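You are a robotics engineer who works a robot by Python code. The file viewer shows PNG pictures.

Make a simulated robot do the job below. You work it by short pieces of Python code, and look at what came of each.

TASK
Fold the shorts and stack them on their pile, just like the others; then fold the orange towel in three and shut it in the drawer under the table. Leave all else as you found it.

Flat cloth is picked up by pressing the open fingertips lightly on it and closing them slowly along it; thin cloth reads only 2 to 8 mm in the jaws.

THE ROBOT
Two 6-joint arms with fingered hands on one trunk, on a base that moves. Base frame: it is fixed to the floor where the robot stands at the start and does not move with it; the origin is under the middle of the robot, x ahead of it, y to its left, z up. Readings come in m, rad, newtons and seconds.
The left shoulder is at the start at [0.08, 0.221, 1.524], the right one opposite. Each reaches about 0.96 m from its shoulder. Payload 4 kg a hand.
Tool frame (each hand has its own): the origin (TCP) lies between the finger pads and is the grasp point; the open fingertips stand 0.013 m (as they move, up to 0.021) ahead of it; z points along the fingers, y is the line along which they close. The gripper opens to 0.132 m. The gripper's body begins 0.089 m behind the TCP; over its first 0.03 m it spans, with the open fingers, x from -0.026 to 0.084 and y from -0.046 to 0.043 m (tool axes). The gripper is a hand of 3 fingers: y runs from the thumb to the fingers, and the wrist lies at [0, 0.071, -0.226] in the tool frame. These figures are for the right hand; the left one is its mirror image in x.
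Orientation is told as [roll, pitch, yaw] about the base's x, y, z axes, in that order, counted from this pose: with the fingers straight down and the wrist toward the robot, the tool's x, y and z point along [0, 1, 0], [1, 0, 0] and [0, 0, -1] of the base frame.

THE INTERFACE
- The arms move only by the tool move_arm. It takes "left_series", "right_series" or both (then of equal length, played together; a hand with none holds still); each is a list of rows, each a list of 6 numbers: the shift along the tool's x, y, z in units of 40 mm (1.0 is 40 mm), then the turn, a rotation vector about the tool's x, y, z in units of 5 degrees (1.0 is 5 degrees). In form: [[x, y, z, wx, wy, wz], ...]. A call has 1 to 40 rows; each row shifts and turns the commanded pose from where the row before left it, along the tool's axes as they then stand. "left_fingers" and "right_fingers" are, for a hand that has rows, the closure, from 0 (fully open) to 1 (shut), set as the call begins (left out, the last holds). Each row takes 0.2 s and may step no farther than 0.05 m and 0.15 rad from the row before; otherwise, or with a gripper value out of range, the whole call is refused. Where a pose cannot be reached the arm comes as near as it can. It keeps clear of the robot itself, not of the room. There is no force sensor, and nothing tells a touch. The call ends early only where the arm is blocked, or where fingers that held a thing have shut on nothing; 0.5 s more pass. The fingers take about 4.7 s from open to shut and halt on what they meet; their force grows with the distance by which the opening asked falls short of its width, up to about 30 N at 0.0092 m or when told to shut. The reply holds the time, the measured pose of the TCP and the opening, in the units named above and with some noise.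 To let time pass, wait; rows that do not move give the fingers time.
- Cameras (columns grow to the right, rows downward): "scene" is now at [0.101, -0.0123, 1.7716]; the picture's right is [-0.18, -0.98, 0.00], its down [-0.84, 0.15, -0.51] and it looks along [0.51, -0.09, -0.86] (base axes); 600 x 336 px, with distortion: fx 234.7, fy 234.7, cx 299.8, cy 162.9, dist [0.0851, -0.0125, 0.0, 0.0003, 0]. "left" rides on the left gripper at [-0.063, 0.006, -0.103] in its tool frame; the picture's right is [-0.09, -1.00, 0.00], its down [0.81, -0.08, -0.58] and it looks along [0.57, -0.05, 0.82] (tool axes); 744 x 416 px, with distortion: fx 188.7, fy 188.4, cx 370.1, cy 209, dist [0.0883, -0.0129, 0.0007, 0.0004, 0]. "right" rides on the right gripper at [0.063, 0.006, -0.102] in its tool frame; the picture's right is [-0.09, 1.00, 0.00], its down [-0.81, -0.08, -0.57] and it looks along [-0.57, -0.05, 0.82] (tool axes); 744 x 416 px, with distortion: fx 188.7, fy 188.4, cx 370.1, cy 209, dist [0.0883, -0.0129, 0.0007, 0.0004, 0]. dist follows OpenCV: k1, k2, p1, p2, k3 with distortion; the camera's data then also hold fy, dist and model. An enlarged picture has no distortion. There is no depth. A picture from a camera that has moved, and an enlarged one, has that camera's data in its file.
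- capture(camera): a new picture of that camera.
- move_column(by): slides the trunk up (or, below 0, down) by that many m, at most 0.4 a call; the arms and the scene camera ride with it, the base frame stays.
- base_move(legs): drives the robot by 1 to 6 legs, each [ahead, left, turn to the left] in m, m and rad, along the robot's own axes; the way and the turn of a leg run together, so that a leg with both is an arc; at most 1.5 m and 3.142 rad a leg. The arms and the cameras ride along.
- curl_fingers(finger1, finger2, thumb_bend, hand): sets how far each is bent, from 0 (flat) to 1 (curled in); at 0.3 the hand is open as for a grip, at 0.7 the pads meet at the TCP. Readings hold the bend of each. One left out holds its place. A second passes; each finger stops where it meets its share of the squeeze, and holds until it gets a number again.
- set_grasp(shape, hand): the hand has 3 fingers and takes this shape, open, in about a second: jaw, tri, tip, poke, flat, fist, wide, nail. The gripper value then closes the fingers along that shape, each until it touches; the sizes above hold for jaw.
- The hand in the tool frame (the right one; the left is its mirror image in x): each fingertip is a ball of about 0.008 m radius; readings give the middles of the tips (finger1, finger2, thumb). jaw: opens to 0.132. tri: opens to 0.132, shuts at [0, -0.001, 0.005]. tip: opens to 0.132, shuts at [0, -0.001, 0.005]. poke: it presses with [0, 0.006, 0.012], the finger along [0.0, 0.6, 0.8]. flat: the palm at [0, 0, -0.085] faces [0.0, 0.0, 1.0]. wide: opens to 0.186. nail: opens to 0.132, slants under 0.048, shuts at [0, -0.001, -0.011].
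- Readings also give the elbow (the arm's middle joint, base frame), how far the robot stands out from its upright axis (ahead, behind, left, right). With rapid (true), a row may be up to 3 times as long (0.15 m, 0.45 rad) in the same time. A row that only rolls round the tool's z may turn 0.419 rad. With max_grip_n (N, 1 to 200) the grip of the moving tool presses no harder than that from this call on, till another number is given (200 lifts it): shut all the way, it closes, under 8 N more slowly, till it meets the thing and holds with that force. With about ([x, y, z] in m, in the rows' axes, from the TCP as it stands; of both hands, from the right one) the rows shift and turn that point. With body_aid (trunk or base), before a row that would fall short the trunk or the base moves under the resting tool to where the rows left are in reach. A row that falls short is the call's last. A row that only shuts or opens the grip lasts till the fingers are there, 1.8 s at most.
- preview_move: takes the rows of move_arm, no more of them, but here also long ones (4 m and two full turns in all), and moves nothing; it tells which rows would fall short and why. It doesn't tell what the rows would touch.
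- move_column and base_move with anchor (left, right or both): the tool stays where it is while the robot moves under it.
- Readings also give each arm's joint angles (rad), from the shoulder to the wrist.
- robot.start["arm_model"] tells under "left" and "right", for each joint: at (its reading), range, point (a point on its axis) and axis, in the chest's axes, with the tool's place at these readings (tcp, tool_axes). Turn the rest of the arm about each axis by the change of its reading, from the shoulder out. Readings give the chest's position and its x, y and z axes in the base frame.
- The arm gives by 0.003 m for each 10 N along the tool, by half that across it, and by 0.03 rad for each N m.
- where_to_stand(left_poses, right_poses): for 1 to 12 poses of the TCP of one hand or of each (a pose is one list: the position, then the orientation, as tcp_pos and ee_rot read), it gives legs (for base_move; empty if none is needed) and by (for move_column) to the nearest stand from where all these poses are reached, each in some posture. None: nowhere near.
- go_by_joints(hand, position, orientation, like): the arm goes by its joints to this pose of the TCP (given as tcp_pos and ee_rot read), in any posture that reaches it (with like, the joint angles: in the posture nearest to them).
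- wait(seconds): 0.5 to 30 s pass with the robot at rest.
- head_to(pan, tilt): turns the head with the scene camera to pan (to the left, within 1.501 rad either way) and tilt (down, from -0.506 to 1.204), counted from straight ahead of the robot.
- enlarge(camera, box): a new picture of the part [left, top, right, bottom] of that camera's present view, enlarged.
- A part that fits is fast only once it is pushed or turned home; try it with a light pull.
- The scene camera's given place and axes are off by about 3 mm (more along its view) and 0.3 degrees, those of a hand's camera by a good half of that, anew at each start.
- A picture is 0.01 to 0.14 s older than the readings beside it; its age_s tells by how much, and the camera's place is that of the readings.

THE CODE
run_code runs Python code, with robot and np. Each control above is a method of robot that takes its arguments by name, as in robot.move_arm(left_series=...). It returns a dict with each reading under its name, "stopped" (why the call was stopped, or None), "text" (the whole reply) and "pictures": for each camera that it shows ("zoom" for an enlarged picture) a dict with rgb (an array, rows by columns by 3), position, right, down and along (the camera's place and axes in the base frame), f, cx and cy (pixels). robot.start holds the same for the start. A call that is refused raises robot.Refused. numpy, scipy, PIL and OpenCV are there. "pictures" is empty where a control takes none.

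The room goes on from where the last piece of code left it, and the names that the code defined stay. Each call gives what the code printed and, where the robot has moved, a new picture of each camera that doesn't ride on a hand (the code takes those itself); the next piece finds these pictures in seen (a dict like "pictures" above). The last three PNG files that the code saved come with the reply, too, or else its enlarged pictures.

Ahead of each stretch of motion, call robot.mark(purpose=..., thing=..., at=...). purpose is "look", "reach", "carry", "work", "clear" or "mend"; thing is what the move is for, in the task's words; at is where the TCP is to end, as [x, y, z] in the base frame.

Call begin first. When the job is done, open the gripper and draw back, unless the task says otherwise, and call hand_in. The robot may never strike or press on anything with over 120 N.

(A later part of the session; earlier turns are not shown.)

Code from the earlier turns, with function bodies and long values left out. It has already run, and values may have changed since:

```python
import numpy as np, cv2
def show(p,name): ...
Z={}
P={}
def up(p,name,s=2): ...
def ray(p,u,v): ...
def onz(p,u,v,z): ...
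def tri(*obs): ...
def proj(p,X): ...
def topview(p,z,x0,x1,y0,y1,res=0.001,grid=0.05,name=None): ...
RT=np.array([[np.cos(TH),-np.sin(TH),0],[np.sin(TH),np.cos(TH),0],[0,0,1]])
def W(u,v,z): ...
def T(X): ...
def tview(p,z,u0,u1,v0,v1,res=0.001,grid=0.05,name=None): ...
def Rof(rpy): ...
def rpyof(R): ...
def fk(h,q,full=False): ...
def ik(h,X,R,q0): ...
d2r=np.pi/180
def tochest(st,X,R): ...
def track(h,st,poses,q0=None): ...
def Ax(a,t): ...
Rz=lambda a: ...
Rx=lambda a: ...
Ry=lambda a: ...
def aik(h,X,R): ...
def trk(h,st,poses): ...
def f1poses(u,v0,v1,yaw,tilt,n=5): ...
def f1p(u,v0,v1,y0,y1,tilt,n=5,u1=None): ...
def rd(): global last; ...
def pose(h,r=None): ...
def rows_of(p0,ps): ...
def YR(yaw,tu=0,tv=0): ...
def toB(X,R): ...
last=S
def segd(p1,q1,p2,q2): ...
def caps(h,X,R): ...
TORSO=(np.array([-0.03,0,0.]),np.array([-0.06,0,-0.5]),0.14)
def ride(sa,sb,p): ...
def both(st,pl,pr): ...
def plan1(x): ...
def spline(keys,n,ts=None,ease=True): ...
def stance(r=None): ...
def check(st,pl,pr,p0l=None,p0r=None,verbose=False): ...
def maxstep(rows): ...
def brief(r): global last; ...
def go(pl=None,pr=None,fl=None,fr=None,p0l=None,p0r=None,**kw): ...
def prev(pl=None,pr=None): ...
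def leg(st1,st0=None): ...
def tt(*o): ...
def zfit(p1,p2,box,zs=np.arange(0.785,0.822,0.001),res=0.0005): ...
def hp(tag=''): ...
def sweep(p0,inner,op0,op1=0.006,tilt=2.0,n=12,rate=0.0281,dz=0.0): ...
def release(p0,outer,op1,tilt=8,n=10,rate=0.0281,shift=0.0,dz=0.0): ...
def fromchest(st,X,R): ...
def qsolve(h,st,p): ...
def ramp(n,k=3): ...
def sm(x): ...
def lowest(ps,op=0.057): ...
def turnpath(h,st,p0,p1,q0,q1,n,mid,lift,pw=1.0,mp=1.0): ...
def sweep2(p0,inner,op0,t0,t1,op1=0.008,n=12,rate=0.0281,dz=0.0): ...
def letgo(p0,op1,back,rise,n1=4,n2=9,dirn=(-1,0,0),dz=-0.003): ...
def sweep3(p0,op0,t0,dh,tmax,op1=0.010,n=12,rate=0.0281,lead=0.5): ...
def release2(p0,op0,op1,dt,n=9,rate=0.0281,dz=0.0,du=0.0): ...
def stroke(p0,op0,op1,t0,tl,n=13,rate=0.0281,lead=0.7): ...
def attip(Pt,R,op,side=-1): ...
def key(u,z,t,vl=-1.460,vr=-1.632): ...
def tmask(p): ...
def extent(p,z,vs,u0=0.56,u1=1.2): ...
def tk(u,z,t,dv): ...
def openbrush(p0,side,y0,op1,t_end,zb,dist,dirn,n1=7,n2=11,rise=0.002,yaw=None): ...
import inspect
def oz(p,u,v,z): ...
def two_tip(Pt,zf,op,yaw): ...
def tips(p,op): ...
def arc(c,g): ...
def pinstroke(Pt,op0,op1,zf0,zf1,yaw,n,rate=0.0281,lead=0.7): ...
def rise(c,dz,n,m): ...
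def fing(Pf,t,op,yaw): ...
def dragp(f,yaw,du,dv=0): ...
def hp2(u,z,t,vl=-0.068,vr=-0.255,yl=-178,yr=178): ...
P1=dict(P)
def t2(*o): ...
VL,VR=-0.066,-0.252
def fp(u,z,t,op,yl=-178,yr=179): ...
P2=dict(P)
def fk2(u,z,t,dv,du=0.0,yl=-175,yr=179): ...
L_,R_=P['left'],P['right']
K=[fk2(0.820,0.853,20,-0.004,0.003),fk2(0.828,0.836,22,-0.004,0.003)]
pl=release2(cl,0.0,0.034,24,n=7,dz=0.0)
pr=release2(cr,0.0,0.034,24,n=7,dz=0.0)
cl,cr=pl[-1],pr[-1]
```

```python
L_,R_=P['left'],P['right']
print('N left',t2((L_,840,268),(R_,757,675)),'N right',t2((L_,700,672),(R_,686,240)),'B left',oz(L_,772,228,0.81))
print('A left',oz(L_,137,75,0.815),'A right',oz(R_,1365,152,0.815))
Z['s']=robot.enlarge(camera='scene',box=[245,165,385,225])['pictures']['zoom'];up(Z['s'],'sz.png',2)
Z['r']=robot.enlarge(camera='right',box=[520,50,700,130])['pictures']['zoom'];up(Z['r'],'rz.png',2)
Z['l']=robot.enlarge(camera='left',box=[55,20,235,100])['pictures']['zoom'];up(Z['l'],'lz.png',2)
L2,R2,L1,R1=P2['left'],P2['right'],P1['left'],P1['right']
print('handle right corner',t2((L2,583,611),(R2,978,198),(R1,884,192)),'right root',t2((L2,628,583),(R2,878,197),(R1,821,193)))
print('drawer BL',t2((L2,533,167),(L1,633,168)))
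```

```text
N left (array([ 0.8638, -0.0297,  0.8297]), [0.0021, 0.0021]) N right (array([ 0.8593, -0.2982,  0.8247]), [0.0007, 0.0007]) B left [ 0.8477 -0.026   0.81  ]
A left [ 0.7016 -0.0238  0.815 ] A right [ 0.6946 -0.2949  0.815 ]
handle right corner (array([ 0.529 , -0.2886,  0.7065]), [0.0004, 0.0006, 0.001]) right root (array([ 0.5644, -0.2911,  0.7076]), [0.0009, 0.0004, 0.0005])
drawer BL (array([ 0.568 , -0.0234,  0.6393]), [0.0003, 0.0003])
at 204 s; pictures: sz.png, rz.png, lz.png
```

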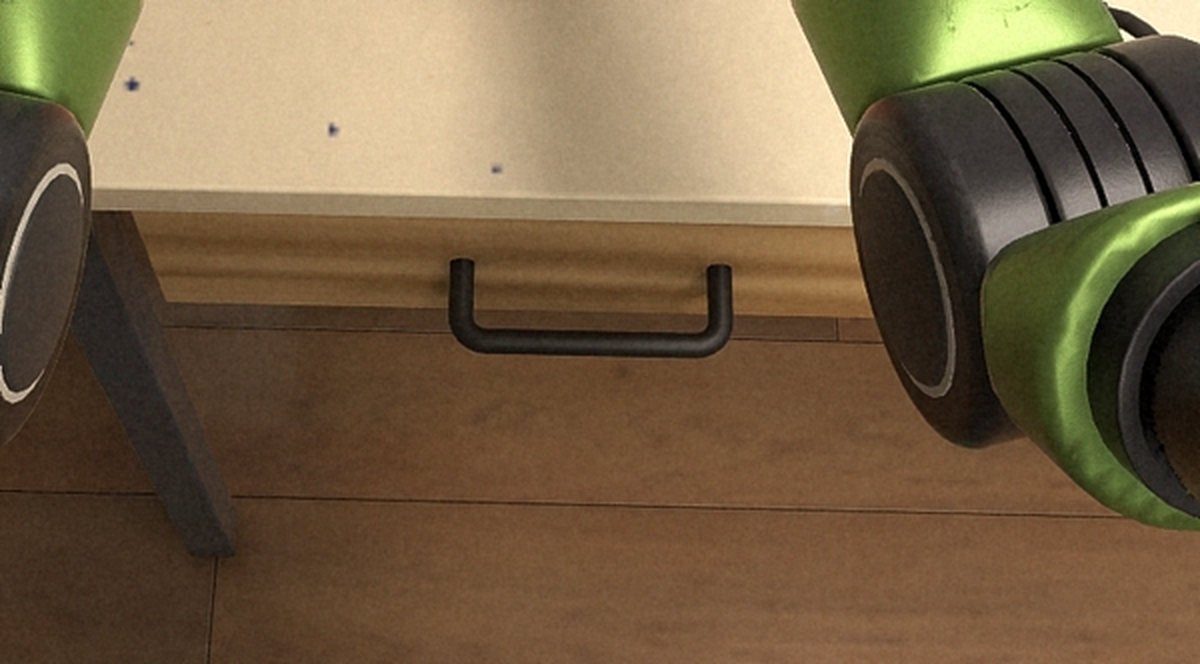

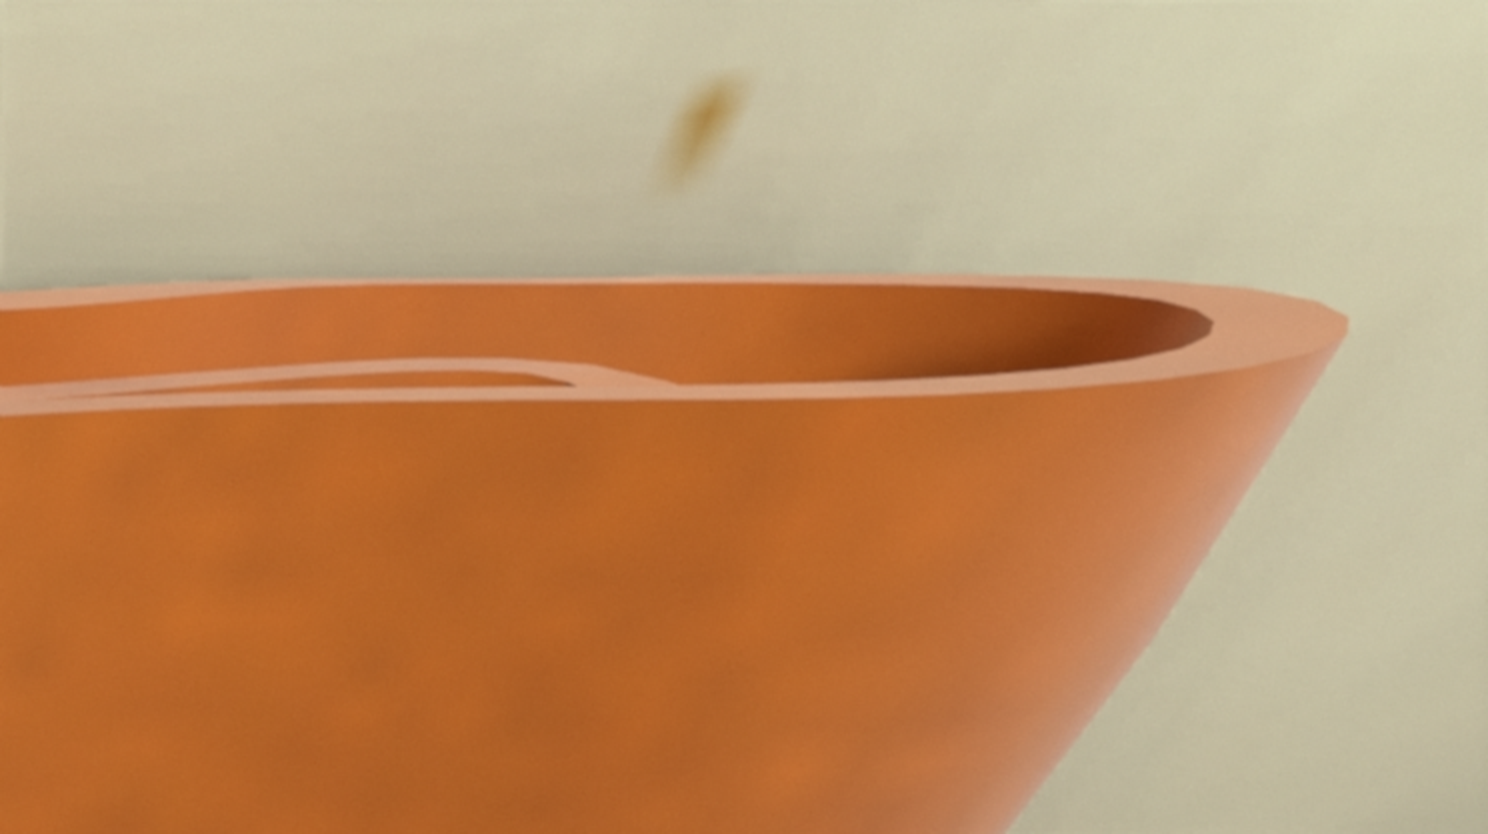

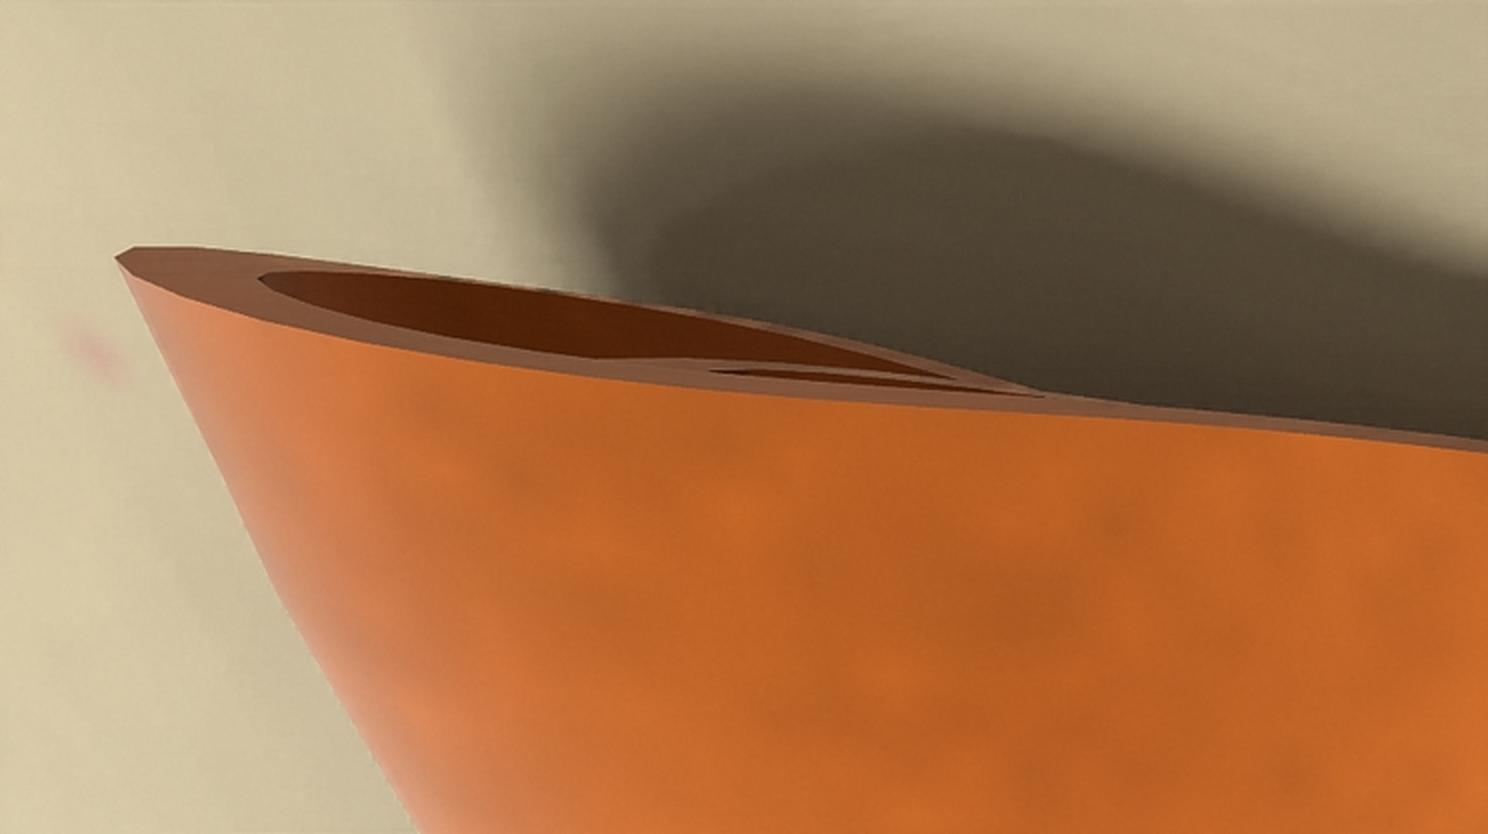

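```python
print('handle',oz(Z['s'],470,338,0.707),oz(Z['s'],590,343,0.707),oz(Z['s'],715,343,0.707),'roots',oz(Z['s'],462,262,0.707),oz(Z['s'],719,268,0.707))
# finger geometry from the right camera (tool frame)
def tool_pt(p,h,u,v,x,rr):
    X,R=pose(h,rr);o,d=ray(p,u/2,v/2);o=R.T@(T(o)-X);d=R.T@(RT.T@d);return np.round(o+d*(x-o[0])/d[0],4)
for nm,u,v,x in [('thumb knuckle',473,497,0.011),('thumb dip',612,425,0.008),('thumb tip',662,392,0.0),('fing knuckle',1017,405,0.023),('fing dip',895,341,0.021),('fing tip',818,345,0.012),('knuckle rim',412,520,0.011)]:
    print(nm,tool_pt(R_,'right',u,v,x,last))
print(TORSO);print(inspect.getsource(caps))
park=(np.array([0.66,-0.06,0.90]),YR(-175))
def hr(u,z,t,v=-0.231,y=180): return (np.array([u,v,z]),YR(y)@Rx(-t*d2r))
for bu in (-0.06,-0.02,0.02,0.06):
  for zc in (1.2,1.28,1.36):
    st=(bu,-0.189,1.2*d2r,zc)
    e=np.array([both(st,park,hr(u,0.707,t))[:4] for u,t in [(0.526,-50),(0.40,-45),(0.30,-38),(0.26,-35),(0.22,-35)]],float)
    f=np.array([both(st,*hp2(u,z,t,vl=a,vr=a-0.15,yl=-174))[:4] for u,z,t,a in [(0.72,0.83,-3,-0.086),(0.555,0.815,-45,-0.156),(0.44,0.69,-15,-0.156),(0.38,0.665,-5,-0.156)]],float)
    print(bu,zc,'pull m',e[:,1].round(2),'torso',e[:,3].round(2),'| towel',f[:,0].round(2),f[:,1].round(2),f[:,2].min().round(3),f[:,3].min().round(3))
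```

```text
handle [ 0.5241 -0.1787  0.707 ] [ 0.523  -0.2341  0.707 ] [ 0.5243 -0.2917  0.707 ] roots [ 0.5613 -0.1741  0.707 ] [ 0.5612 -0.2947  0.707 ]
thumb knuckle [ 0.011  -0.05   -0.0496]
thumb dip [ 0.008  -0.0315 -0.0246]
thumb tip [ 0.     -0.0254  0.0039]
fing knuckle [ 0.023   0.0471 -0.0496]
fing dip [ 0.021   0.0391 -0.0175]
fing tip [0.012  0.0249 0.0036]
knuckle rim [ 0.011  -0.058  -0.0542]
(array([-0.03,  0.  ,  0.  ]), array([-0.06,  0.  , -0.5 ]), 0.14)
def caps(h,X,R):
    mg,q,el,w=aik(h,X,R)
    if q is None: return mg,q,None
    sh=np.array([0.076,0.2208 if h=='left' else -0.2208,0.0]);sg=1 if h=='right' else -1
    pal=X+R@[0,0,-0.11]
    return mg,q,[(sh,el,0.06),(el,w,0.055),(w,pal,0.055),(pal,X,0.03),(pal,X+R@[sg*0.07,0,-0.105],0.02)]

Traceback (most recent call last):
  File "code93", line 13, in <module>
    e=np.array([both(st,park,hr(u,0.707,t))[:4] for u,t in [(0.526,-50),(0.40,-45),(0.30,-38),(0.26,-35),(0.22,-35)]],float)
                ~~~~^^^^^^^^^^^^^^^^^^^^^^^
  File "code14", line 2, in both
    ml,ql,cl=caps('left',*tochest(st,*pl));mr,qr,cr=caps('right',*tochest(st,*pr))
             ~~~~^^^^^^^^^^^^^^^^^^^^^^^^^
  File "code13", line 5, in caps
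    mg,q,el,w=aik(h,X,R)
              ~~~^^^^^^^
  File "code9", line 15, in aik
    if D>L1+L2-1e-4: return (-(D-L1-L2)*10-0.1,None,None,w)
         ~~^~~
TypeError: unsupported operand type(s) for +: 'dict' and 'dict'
at 204 s; pictures: none, as the robot has not moved
```

```python
L1,L2=0.377,0.344
for bu in (-0.06,-0.02,0.02,0.06):
  for zc in (1.2,1.28,1.36):
    st=(bu,-0.189,1.2*d2r,zc)
    e=np.array([both(st,park,hr(u,0.707,t))[:4] for u,t in [(0.526,-50),(0.40,-45),(0.30,-38),(0.26,-35),(0.22,-35)]],float)
    f=np.array([both(st,*hp2(u,z,t,vl=a,vr=a-0.15,yl=-174))[:4] for u,z,t,a in [(0.72,0.83,-3,-0.086),(0.555,0.815,-45,-0.156),(0.44,0.69,-15,-0.156),(0.38,0.665,-5,-0.156)]],float)
    print(bu,zc,'pull m',e[:,1].round(2),'torso',e[:,3].round(2),'| towel',f[:,0].round(2),f[:,1].round(2),f[:,2].min().round(3),f[:,3].min().round(3))
print(robot.start['text'][:1500])
```

```text
-0.06 1.2 pull m [0.84 0.58 0.41 0.37 0.36] torso [ 0.06  0.05  0.02 -0.01 -0.05] | towel [0.17 0.68 0.6  0.59] [0.18 0.46 0.3  0.3 ] 0.011 0.057
-0.06 1.28 pull m [0.98 0.82 0.67 0.6  0.39] torso [ 0.06  0.05  0.02 -0.   -0.04] | towel [0.23 0.87 0.77 0.72] [0.24 0.72 0.43 0.39] 0.011 0.056
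-0.06 1.36 pull m [0.66 0.91 0.75 0.6  0.39] torso [ 0.06  0.05  0.03  0.   -0.04] | towel [0.33 1.12 0.99 0.89] [0.35 0.96 0.62 0.52] 0.011 0.057
-0.02 1.2 pull m [0.76 0.53 0.39 0.36 0.16] torso [ 0.06  0.04 -0.01 -0.05 -0.08] | towel [0.16 0.58 0.57 0.53] [0.17 0.42 0.36 0.36] 0.011 0.056
-0.02 1.28 pull m [0.99 0.76 0.56 0.39 0.16] torso [ 0.06  0.04 -0.01 -0.04 -0.08] | towel [0.21 0.77 0.79 0.76] [0.22 0.62 0.5  0.47] 0.011 0.056
-0.02 1.36 pull m [0.74 0.84 0.56 0.39 0.16] torso [ 0.06  0.05 -0.   -0.04 -0.07] | towel [0.28 1.02 1.05 0.96] [0.3  0.87 0.7  0.61] 0.011 0.057
0.02 1.2 pull m [ 0.69  0.49  0.34  0.16 -0.05] torso [ 0.06  0.02 -0.05 -0.08 -0.12] | towel [0.15 0.49 0.5  0.46] [0.17 0.33 0.36 0.33] 0.011 0.05
0.02 1.28 pull m [ 0.9   0.7   0.34  0.16 -0.05] torso [ 0.06  0.03 -0.05 -0.08 -0.12] | towel [0.2  0.69 0.71 0.69] [0.22 0.54 0.58 0.56] 0.011 0.051
0.02 1.36 pull m [ 0.81  0.79  0.34  0.16 -0.05] torso [ 0.06  0.03 -0.04 -0.07 -0.11] | towel [0.27 0.93 0.97 0.92] [0.29 0.79 0.81 0.72] 0.011 0.052
0.06 1.2 pull m [ 0.63  0.47  0.12 -0.05 -0.23] torso [ 0.05 -0.01 -0.09 -0.12 -0.15] | towel [0.15 0.41 0.43 0.41] [0.17 0.25 0.29 0.27] 0.011 0.04
0.06 1.28 pull m [ 0.83  0.59  0.12 -0.05 -0.23] torso [ 0.05 -0.   -0.09 -0.12 -0.15] | towel [0.2  0.61 0.65 0.63] [0.22 0.47 0.52 0.51] 0.011 0.042
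0.06 1.36 pull m [ 0.89  0.59  0.12 -0.05 -0.23] torso [ 0.05  0.   -0.08 -0.11 -0.14] | towel [0.26 0.86 0.9  0.85] [0.29 0.72 0.72 0.68] 0.011 0.043
t: 0.0
left_tcp_pos: [0.4716, 0.1365, 0.8294]
left_ee_rot: [0.0, 0.002, 0.0]
left_opening: 0.1319
left_shape: jaw
left_bend: [0.3, 0.3, 0.3]
left_fingertips: [[-0.0115, 0.0741, 0.0053], [0.0115, 0.0741, 0.005], [0.0005, -0.075, 0.0039]]
left_joint angles: [-0.182, 0.295, 0.0, 1.031, 0.129, -2.011, 0.195]
left_elbow: [0.223, 0.195, 1.176]
right_tcp_pos: [0.4384, -0.2216, 0.8051]
right_ee_rot: [0.0, 0.0, 0.0]
right_opening: 0.1319
right_shape: jaw
right_bend: [0.3, 0.3, 0.3]
right_fingertips: [[0.0124, 0.0738, 0.0053], [-0.0121, 0.0733, 0.0054], [0.0009, -0.0749, 0.0042]]
right_joint angles: [0.002, 0.192, 0.0, 1.1, -0.002, -1.986, -0.002]
right_elbow: [0.189, -0.221, 1.163]
trunk travel left (down, up): [-0.777, 0.063]
robot x, y, heading: [-0.0032, 0.0014, 0.001]
stands out: [0.6, 0.29, 0.3, 0.29]
chest position: [0.0037, -0.0003, 1.5239]
chest axes: [[1.0, 0.0, -0.0024], [0.0, 1.0, 0.0002], [0.0024, -0.0002, 1.0]]
head pan, tilt: [-0.176, 1.03]
at 204 s; pictures: none, as the robot has not moved
```

```python
def moved(p,h,Xn,Rn,rr):
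    X,R=pose(h,rr);q=dict(p);M=RT@Rn@R.T@RT.T
    q['position']=RT@Xn+M@(p['position']-RT@X)
    for k in('right','down','along'):q[k]=M@p[k]
    return q
qa=moved(L_,'left',np.array([0.8013,-0.0716,0.8737]),YR(-175)@Rx(-16*d2r),last)
qb=moved(R_,'right',np.array([0.8077,-0.2568,0.8738]),YR(179)@Rx(-16*d2r),last)
print([list(oz(qa,u,v,0)[:2].round(2)) for u,v in [(190,300),(222,347),(245,488),(340,520),(100,325),(320,590)]])
print([list(oz(qb,u,v,0)[:2].round(2)) for u,v in [(1130,513),(1227,485),(1370,320),(1060,548)]])
for st in [(-0.11,-0.189,1.2*d2r,1.36),(-0.11,-0.16,1.2*d2r,1.36),(-0.11,-0.16,1.2*d2r,1.30),(-0.09,-0.13,1.2*d2r,1.36)]:
    pk=(np.array([0.45,-0.08,0.90]),YR(-175)@Rx(30*d2r))
    e=np.array([both(st,pk,hr(u,0.707,t))[:4] for u,t in [(0.526,-50),(0.40,-45),(0.30,-38),(0.26,-35),(0.22,-35)]],float)
    f=np.array([both(st,*hp2(u,z,t,vl=a,vr=a-0.15,yl=-176))[:4] for u,z,t,a in [(0.555,0.815,-45,-0.156),(0.44,0.69,-15,-0.156),(0.38,0.665,-5,-0.156)]],float)
    print(st,'pull m',e[:,1].round(2),'torso',e[:,3].round(2),e[:,2].round(2),'| towel',f[:,0].round(2),f[:,1].round(2),f[:,2].round(3),f[:,3].min().round(3))
    print([both(st,pk,hr(u,0.707,t))[5].round(2) for u,t in [(0.526,-50),(0.30,-38),(0.24,-35)]])
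```

```text
[[np.float64(-1.56), np.float64(-0.98)], [np.float64(-1.56), np.float64(-1.18)], [np.float64(-2.22), np.float64(-2.35)], [np.float64(-1.58), np.float64(-2.35)], [np.float64(-2.26), np.float64(-1.3)], [np.float64(-2.34), np.float64(-3.59)]]
[[np.float64(-1.58), np.float64(1.73)], [np.float64(-2.25), np.float64(1.74)], [np.float64(-2.22), np.float64(0.71)], [np.float64(-1.19), np.float64(1.89)]]
(-0.11, -0.189, 0.020943951023931952, 1.36) pull m [0.55 0.96 0.82 0.76 0.65] torso [0.06 0.06 0.05 0.03 0.01] [0.11 0.14 0.16 0.16 0.16] | towel [1.26 0.9  0.77] [1.1  0.55 0.44] [0.018 0.027 0.031] 0.062
[array([ 0.46,  0.16,  0.9 , -2.31, -0.68, -0.7 ]), array([ 0.9 , -0.33,  1.56, -1.58, -0.89, -1.29]), array([ 1.12, -0.41,  1.64, -1.45, -1.08, -1.32])]
(-0.11, -0.16, 0.020943951023931952, 1.36) pull m [0.47 0.88 0.76 0.7  0.66] torso [0.06 0.06 0.05 0.04 0.02] [0.11 0.14 0.17 0.17 0.18] | towel [1.22 0.97 0.85] [1.08 0.41 0.31] [0.018 0.027 0.031] 0.06
[array([ 0.39,  0.12,  0.96, -2.39, -0.63, -0.65]), array([ 0.81, -0.39,  1.59, -1.62, -0.81, -1.27]), array([ 1.04, -0.47,  1.68, -1.48, -1.01, -1.3 ])]
(-0.11, -0.16, 0.020943951023931952, 1.3) pull m [0.74 0.89 0.7  0.64 0.59] torso [0.06 0.06 0.05 0.04 0.02] [0.11 0.14 0.15 0.15 0.15] | towel [1.11 0.79 0.71] [0.76 0.28 0.23] [0.018 0.027 0.031] 0.057
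[array([ 0.39,  0.03,  1.27, -2.12, -0.49, -0.97]), array([ 0.81, -0.45,  1.82, -1.47, -0.82, -1.5 ]), array([ 1.04, -0.54,  1.9 , -1.38, -1.04, -1.49])]
(-0.09, -0.13, 0.020943951023931952, 1.36) pull m [0.41 0.81 0.68 0.62 0.57] torso [0.06 0.06 0.06 0.04 0.01] [0.11 0.14 0.18 0.18 0.19] | towel [1.22 1.05 0.94] [1.01 0.26 0.18] [0.018 0.027 0.031] 0.052
[array([ 0.34,  0.03,  1.07, -2.45, -0.58, -0.6 ]), array([ 0.78, -0.47,  1.65, -1.67, -0.78, -1.22]), array([ 1.07, -0.56,  1.72, -1.5 , -1.03, -1.25])]
at 204 s; pictures: none, as the robot has not moved
```

```python
op=0.035
fL,fR=tips(cl,op)[0],tips(cr,op)[0];print(fL,fR)
def slide(f,yaw,du,dv):
    o=[fing([f[0],f[1],z],t,op,yaw) for z,t in [(0.828,-6),(0.8225,-10),(0.8205,-12)]]
    v=np.array([1,2,3,3.5,3.5,3.5,3.5,3,2,1.]);s=np.cumsum(v)/v.sum()
    return o+[fing([f[0]+du*a,f[1]+dv*a,0.8205],-12,op,yaw) for a in s]
pl,pr=slide(fL,-175,-0.174,-0.071),slide(fR,179,-0.168,-0.071)
check(stance(),pl,pr)
robot.mark(purpose='carry',thing='orange towel',at=list(W(*pl[-1][0])))
go(pl,pr,p0l=cl,p0r=cr);cl,cr=pl[-1],pr[-1]
hp()
Z['s']=robot.enlarge(camera='scene',box=[235,115,395,215])['pictures']['zoom'];up(Z['s'],'sz.png',2)
```

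```text
[ 0.8171 -0.0707  0.8336] [ 0.8231 -0.2559  0.8336]
margins L,R,gap,torso [0.219 0.15  0.066 0.069] at [ 0 12  2 12] min elbow [1.16 1.13] max dq [0.08 0.1 ]
t 207.2 stopped None stance [ 0.123 -0.189  1.276  1.359]
  left [ 0.6673 -0.14    0.8303] [   0.1   11.8 -175.2] open 0.0358 bend [0.59, 0.59, 0.59] tips [[-0.012, 0.026, 0.0059], [0.012, 0.0244, 0.0046], [0.0005, -0.0263, 0.0048]]
  right [ 0.679  -0.3273  0.8313] [ -0.1  11.9 179.2] open 0.0342 bend [0.6, 0.6, 0.6] tips [[0.012, 0.0249, 0.0058], [-0.0123, 0.0259, 0.0039], [-0.0003, -0.026, 0.004]]
at 207 s; pictures: scene, l.png, r.png, sz.png
```

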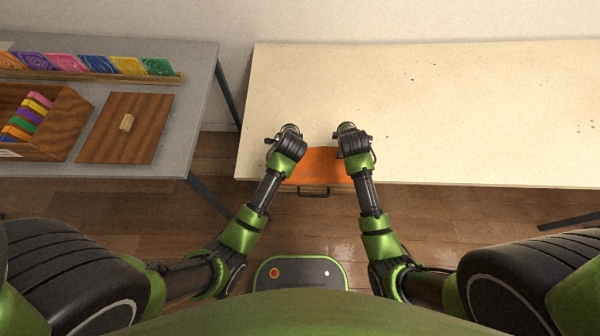

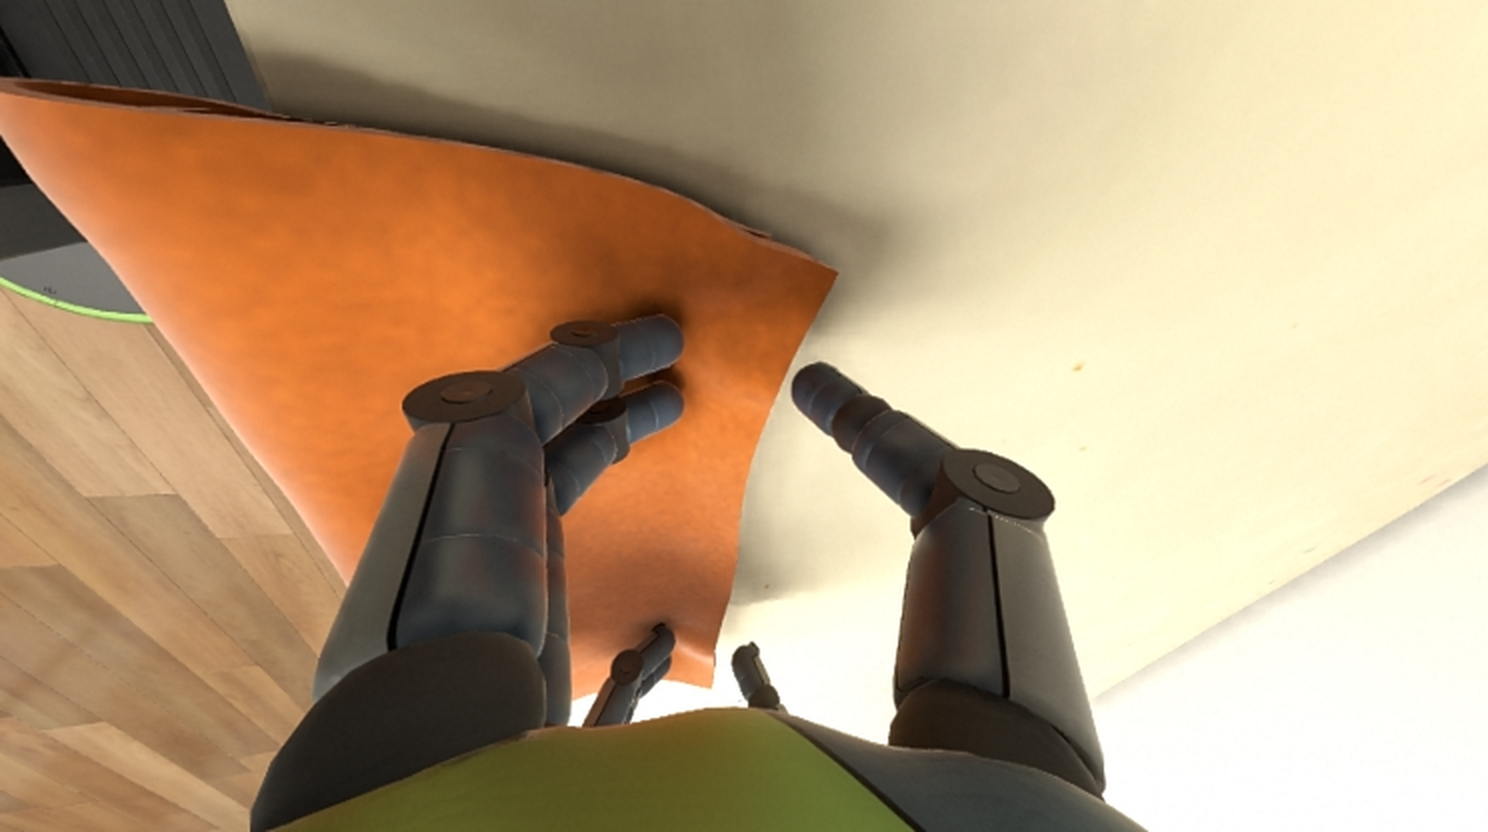

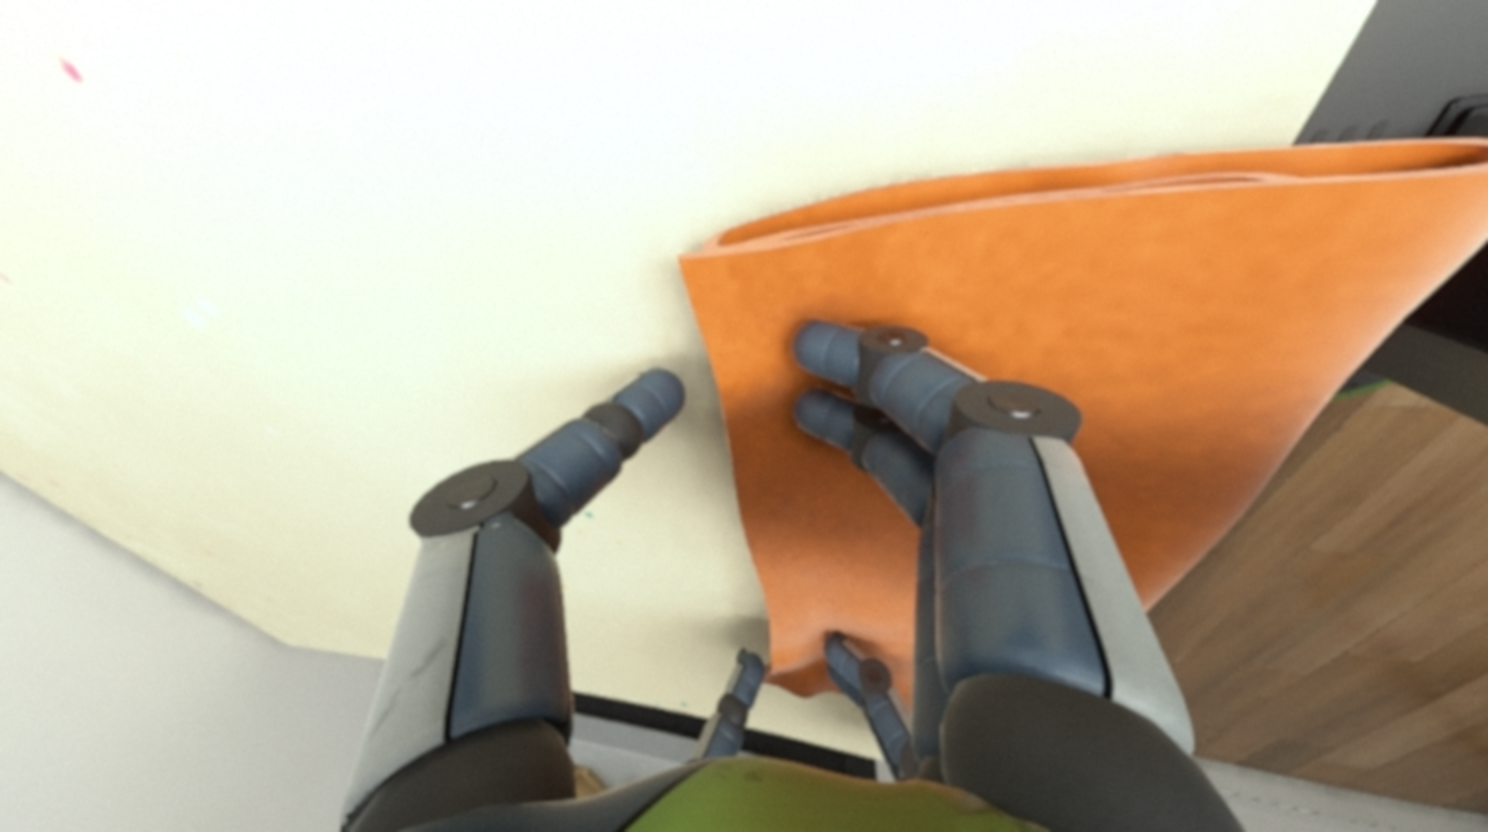

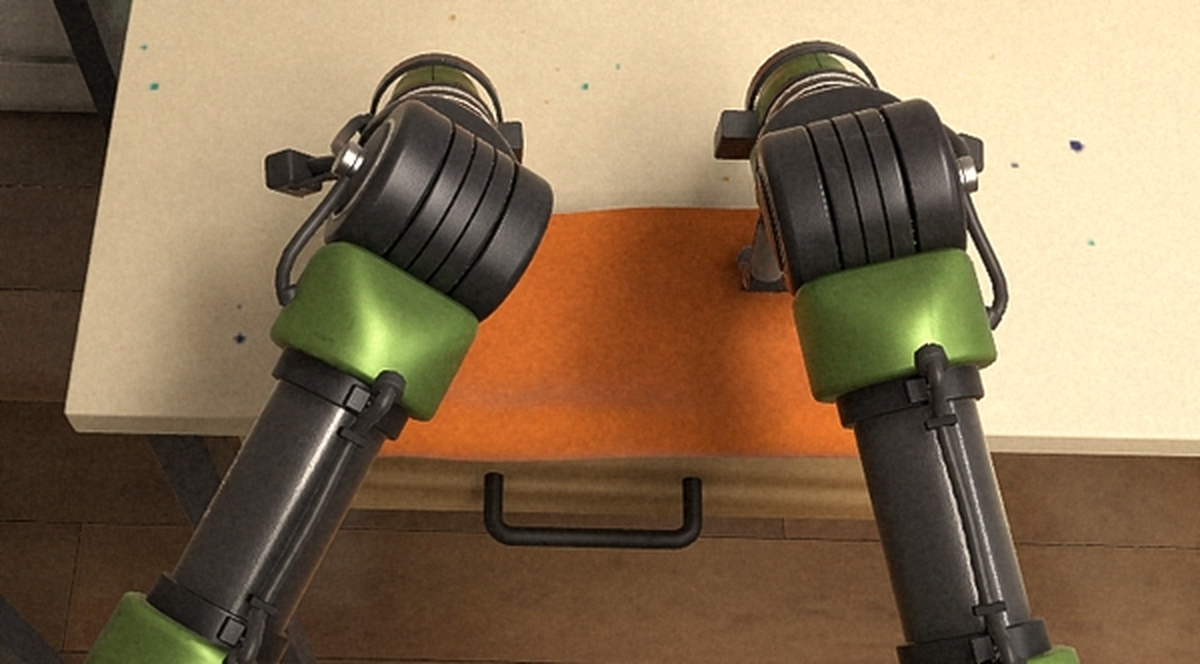

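```python
a=(np.array([0.685,-0.115,0.885]),YR(-176)@Rx(30*d2r));b=(np.array([0.675,-0.305,0.88]),YR(180)@Rx(30*d2r))
pl=spline([cl,(cl[0]+[0,0,0.02],cl[1]),a],5);pr=spline([cr,(cr[0]+[0,0,0.02],cr[1]),b],5)
check(stance(),pl,pr);print(lowest(pl,0.035).round(3))
robot.mark(purpose='clear',thing='orange towel',at=list(W(*b[0])))
go(pl,pr,p0l=cl,p0r=cr)
HB=np.array([0.525,-0.231,0.707])
def hg(u,t,back=0.0,dz=0.0):
    R=YR(180)@Rx(-t*d2r);return (np.array([u,HB[1],HB[2]+dz])+R@[0,0,0.004-back],R)
robot.mark(purpose='reach',thing='drawer',at=list(W(*hg(0.525,-48)[0])))
s0=stance()
r=brief(robot.base_move(legs=[leg((-0.11,-0.189,s0[2],1.36))]))
cl,cr=pose('left'),pose('right')
k1=(np.array([0.455,-0.275,0.80]),YR(180)@Rx(41*d2r))
pr=spline([cr,k1,hg(0.525,-48,0.055)],8)
check(stance(),[cl]*len(pr),pr)
go(None,pr,p0r=cr);cr=pr[-1]
hp()
```

```text
margins L,R,gap,torso [0.457 0.135 0.066 0.056] at [1 0 1 4] min elbow [1.81 1.9 ] max dq [0.11 0.13]
[0.831 0.846 0.858 0.86  0.86 ]
t 208.9 stopped None stance [ 0.122 -0.189  1.276  1.359]
  left [ 0.6853 -0.1161  0.8846] [   0.    30.  -176.1] open 0.0354 bend [0.6, 0.6, 0.59] tips [[-0.0115, 0.0246, 0.0042], [0.012, 0.0244, 0.0046], [0.0005, -0.0263, 0.0048]]
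  right [ 0.675  -0.3054  0.8805] [  0.   30.1 179.8] open 0.0342 bend [0.6, 0.59, 0.6] tips [[0.0122, 0.0248, 0.0052], [-0.0114, 0.0262, 0.0046], [-0.0003, -0.026, 0.004]]
t 211.4 stopped None stance [-0.109 -0.19   1.457  1.359]
  left [ 0.4538 -0.1146  0.8845] [  -0.1   29.9 -176. ] open 0.0354 bend [0.6, 0.6, 0.59] tips [[-0.0115, 0.0246, 0.0042], [0.012, 0.0244, 0.0046], [0.0005, -0.0263, 0.0048]]
  right [ 0.444  -0.304   0.8801] [   0.    30.1 -179.9] open 0.0342 bend [0.6, 0.59, 0.6] tips [[0.0122, 0.0248, 0.0052], [-0.0114, 0.0262, 0.0046], [-0.0003, -0.026, 0.004]]
margins L,R,gap,torso [0.583 0.421 0.059 0.056] at [0 0 7 0] min elbow [1.91 1.26] max dq [0.   0.33]
t 213.5 stopped None stance [-0.11  -0.189  1.457  1.359]
  left [ 0.4531 -0.1146  0.8849] [  -0.1   29.9 -176. ] open 0.0354 bend [0.6, 0.6, 0.59] tips [[-0.0115, 0.0246, 0.0042], [0.012, 0.0244, 0.0046], [0.0005, -0.0263, 0.0048]]
  right [ 0.4865 -0.2304  0.7411] [ -0.2  47.9 179.6] open 0.0342 bend [0.6, 0.59, 0.6] tips [[0.0122, 0.0248, 0.0052], [-0.0114, 0.0262, 0.0046], [-0.0003, -0.026, 0.004]]
at 214 s; pictures: scene, l.png, r.png
```

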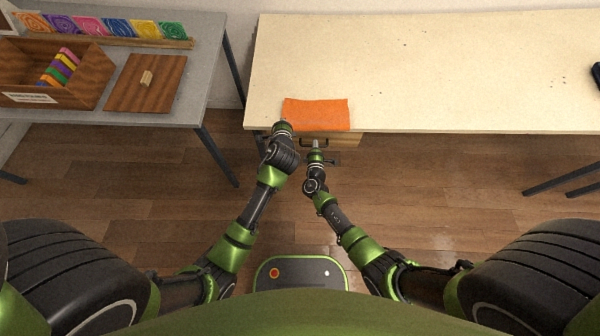

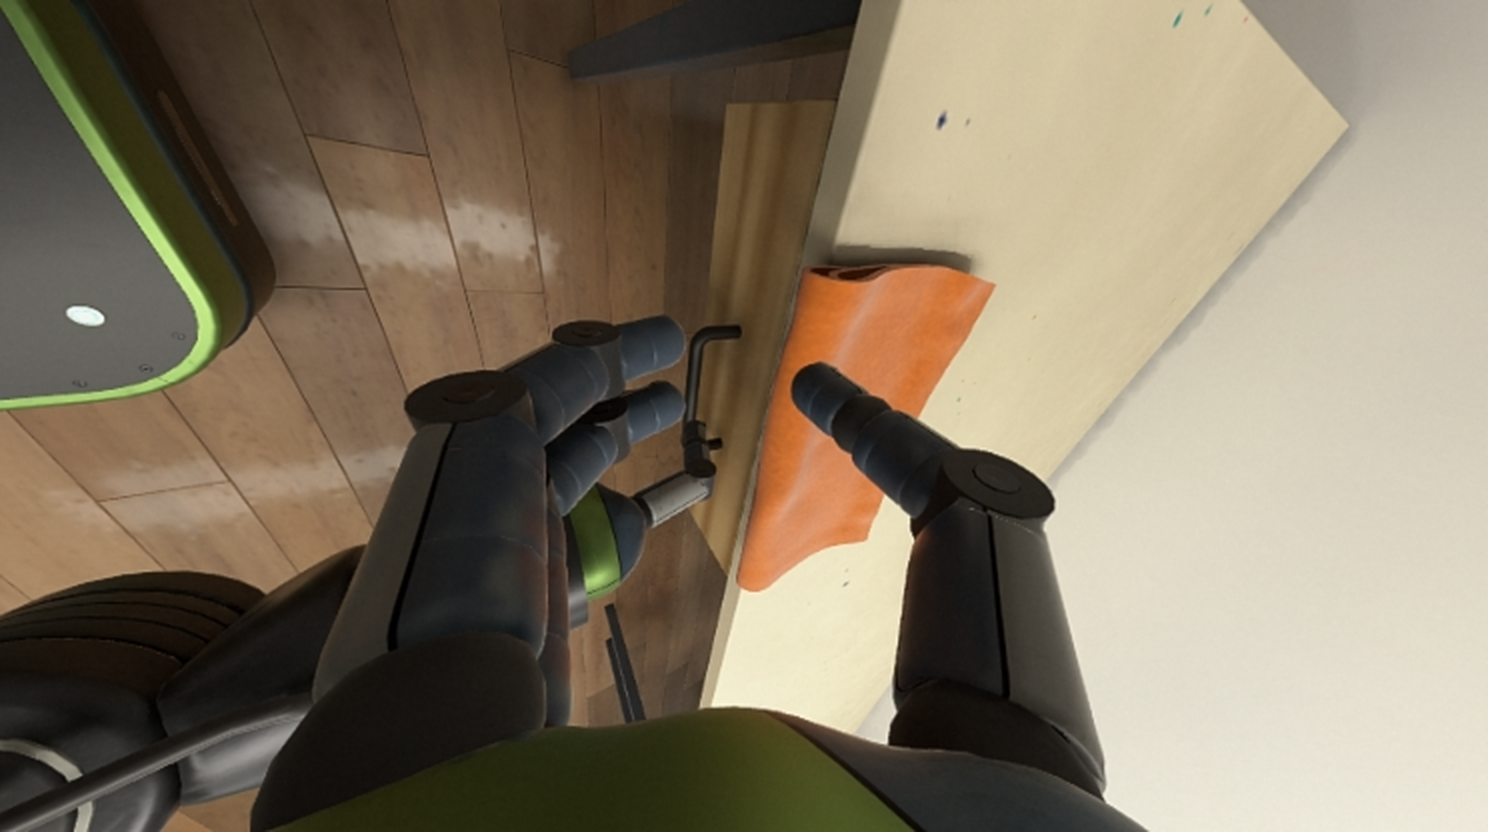

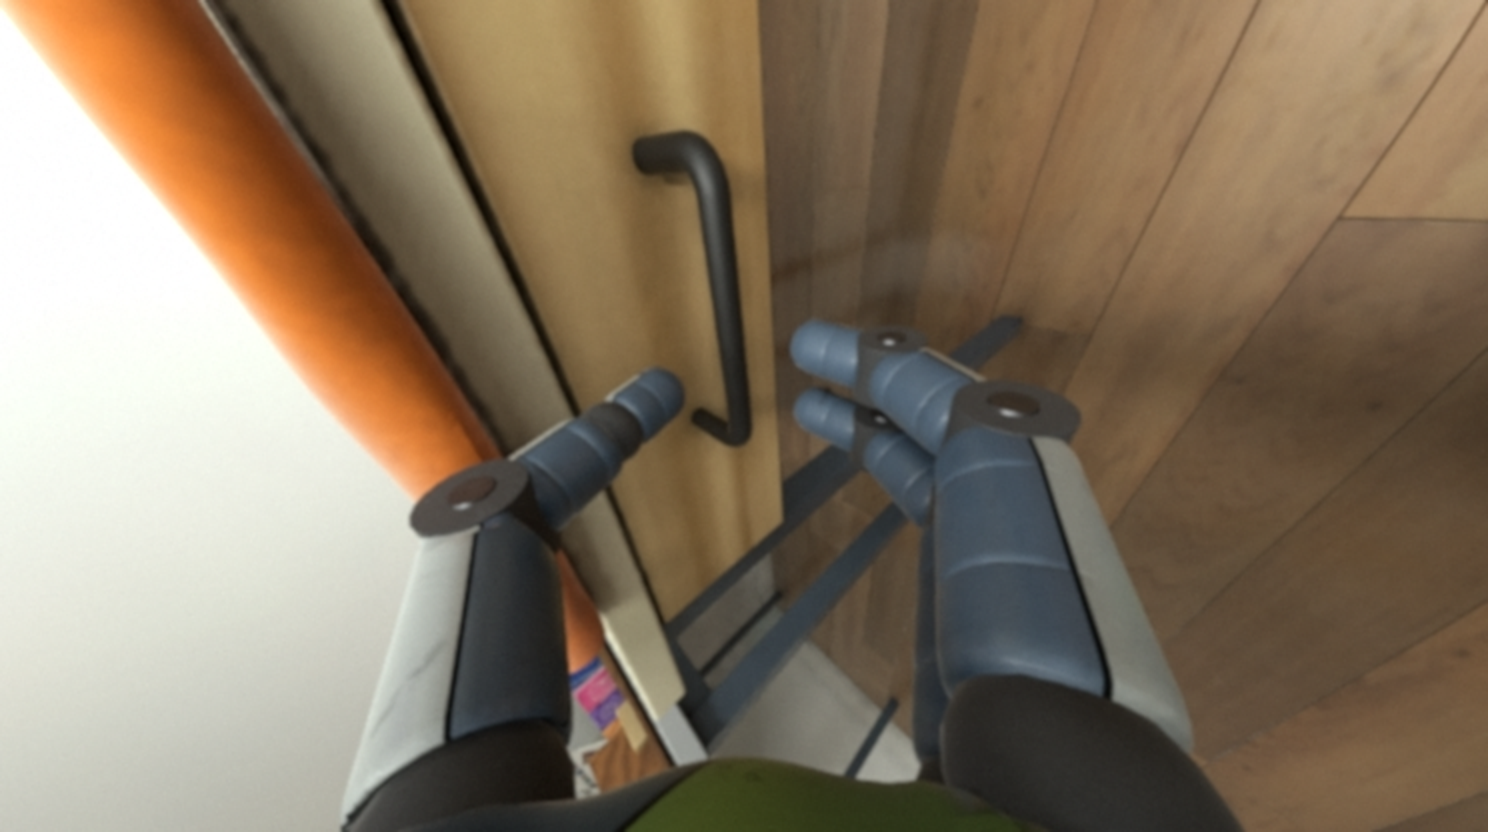

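```python
L_,R_=P['left'],P['right'];P3=dict(P)
print('left corner',t2((L_,699,338),(R_,736,436)),'left root',t2((L_,738,331),(R_,698,416)))
print('bar',oz(R_,715,215,0.707),oz(R_,727,290,0.707),oz(R_,738,400,0.707),oz(L_,695,365,0.707),oz(L_,691,410,0.707))
print('BL',t2((L_,725,103),(R_,782,522)),'BR',oz(L_,692,515,0.639))
print('table edge',oz(L_,895,10,0.80),oz(L_,837,240,0.80),oz(L_,712,700,0.80))
Z['s']=robot.enlarge(camera='scene',box=[255,85,385,160])['pictures']['zoom'];up(Z['s'],'sz.png',2)
Z['l']=robot.enlarge(camera='left',box=[385,110,515,180])['pictures']['zoom'];up(Z['l'],'lz.png',2)
tview(Z['s'],0.815,0.48,0.76,-0.44,-0.02,res=0.0005,grid=0.02,name='tv2.png')
```

```text
left corner (array([ 0.5279, -0.1733,  0.7118]), [0.0016, 0.0016]) left root (array([ 0.5638, -0.1694,  0.7108]), [0.001, 0.001])
bar [ 0.5317 -0.2726  0.707 ] [ 0.5297 -0.2461  0.707 ] [ 0.5311 -0.1922  0.707 ] [ 0.5274 -0.1987  0.707 ] [ 0.5278 -0.2445  0.707 ]
BL (array([ 0.5619, -0.024 ,  0.6496]), [0.0005, 0.0005]) BR [ 0.5811 -0.4756  0.639 ]
table edge [0.5556 0.0008 0.8   ] [ 0.5593 -0.0815  0.8   ] [ 0.5551 -0.6396  0.8   ]
at 214 s; pictures: sz.png, lz.png, tv2.png
```

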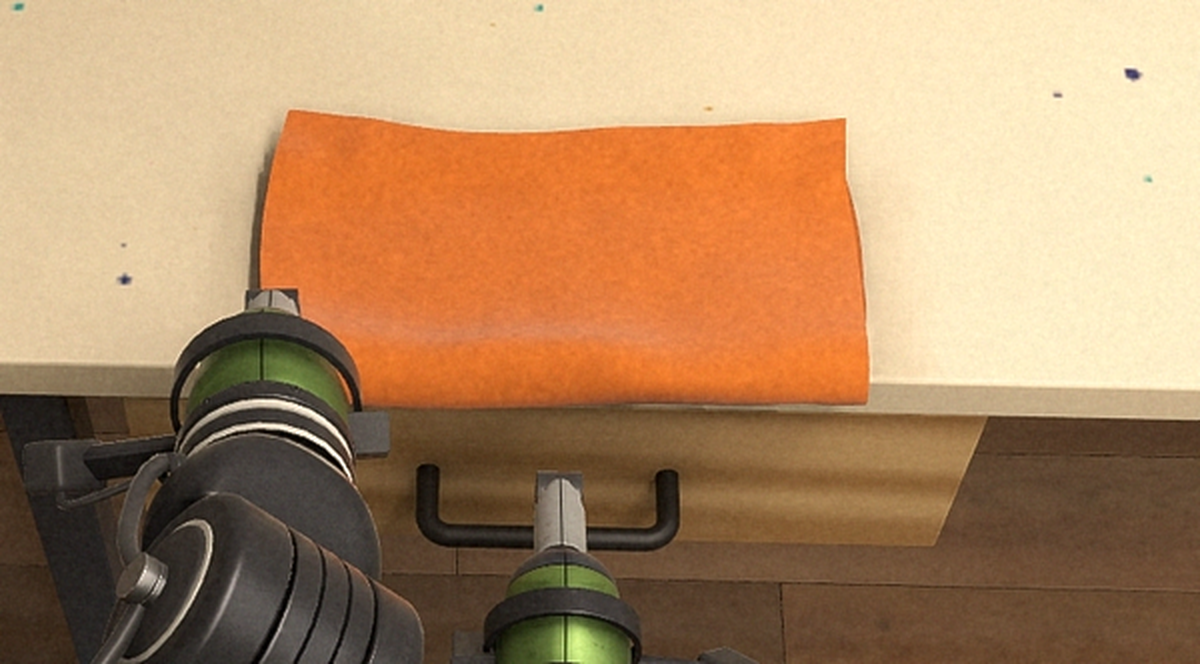

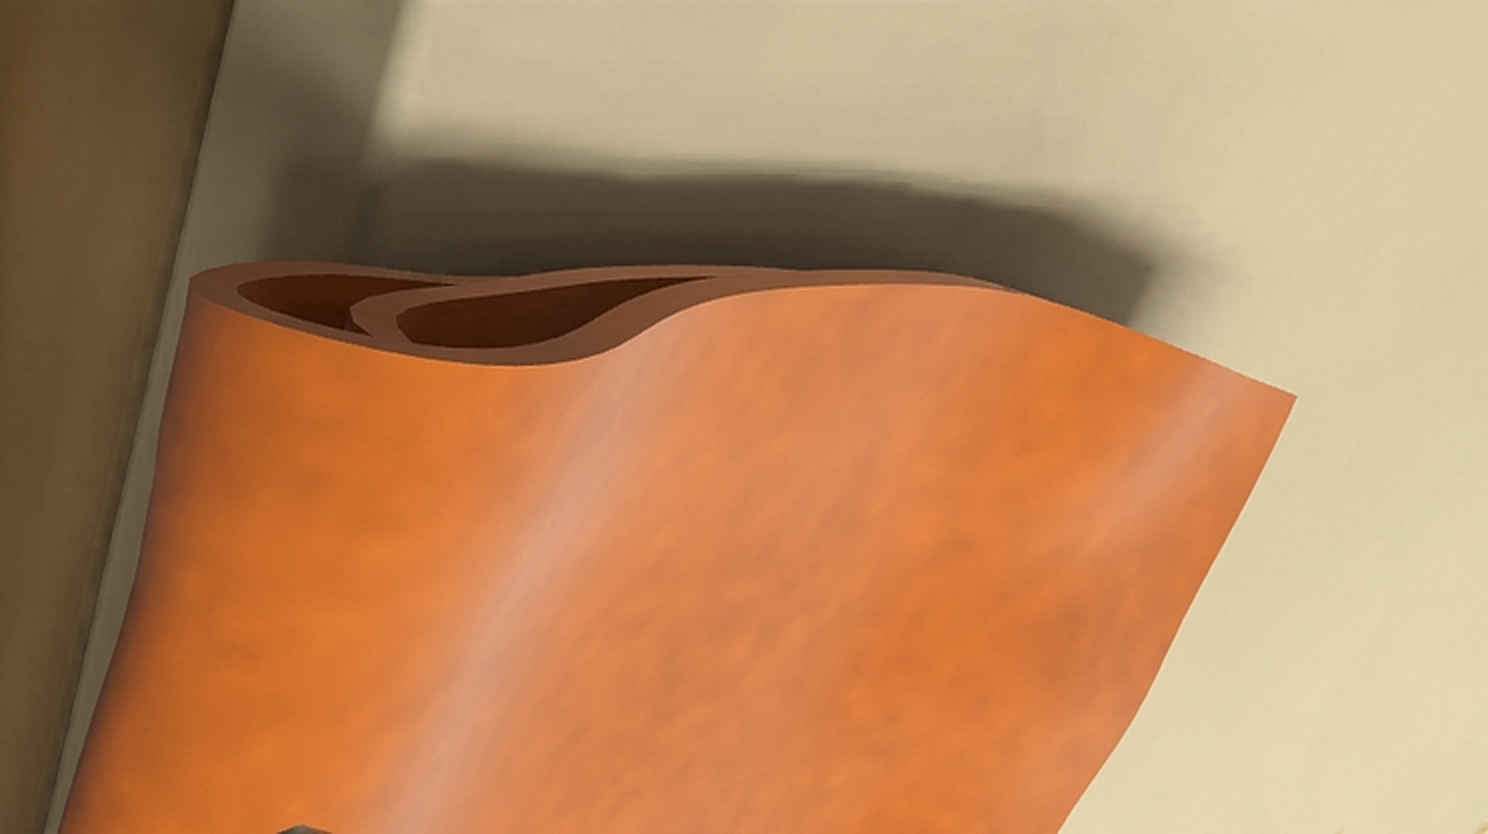

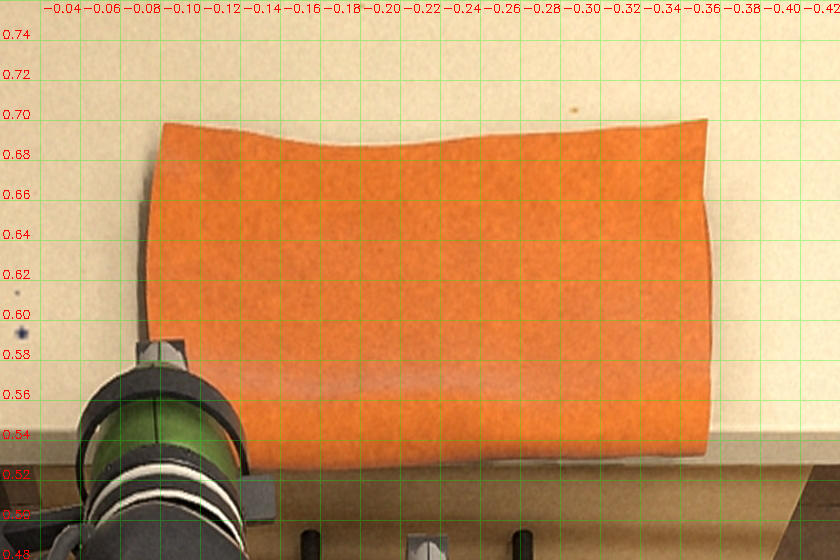

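```python
Zl0=Z['l']
HB=np.array([0.526,-0.231,0.7105])
g=hg(0.526,-48)
pr=spline([cr,g],4)
go(None,pr,p0r=cr);cr=g
r=go(None,[g]*6,None,1.0,p0r=cr,max_grip_n=25)
P['right']=robot.capture(camera='right')['pictures']['right'];up(P['right'],'r.png')
```

```text
t 214.7 stopped None stance [-0.109 -0.189  1.457  1.359]
  left [ 0.4534 -0.1144  0.8848] [  -0.1   29.9 -176. ] open 0.0354 bend [0.6, 0.6, 0.59] tips [[-0.0115, 0.0246, 0.0042], [0.012, 0.0244, 0.0046], [0.0005, -0.0263, 0.0048]]
  right [ 0.5283 -0.2309  0.7086] [ -0.3  48.  179.6] open 0.0342 bend [0.6, 0.59, 0.6] tips [[0.0122, 0.0248, 0.0052], [-0.0114, 0.0262, 0.0046], [-0.0003, -0.026, 0.004]]
t 217.6 stopped None stance [-0.108 -0.189  1.457  1.359]
  left [ 0.4536 -0.1146  0.8846] [  -0.1   29.9 -176. ] open 0.0354 bend [0.6, 0.6, 0.59] tips [[-0.0115, 0.0246, 0.0042], [0.012, 0.0244, 0.0046], [0.0005, -0.0263, 0.0048]]
  right [ 0.5287 -0.2313  0.7059] [ -0.3  48.  179.6] open 0.0011 bend [0.72, 0.72, 0.79] tips [[0.0115, 0.0028, 0.0048], [-0.0117, 0.0041, 0.0034], [0.0002, -0.0003, -0.0005]]
at 218 s; pictures: scene, r.png
```

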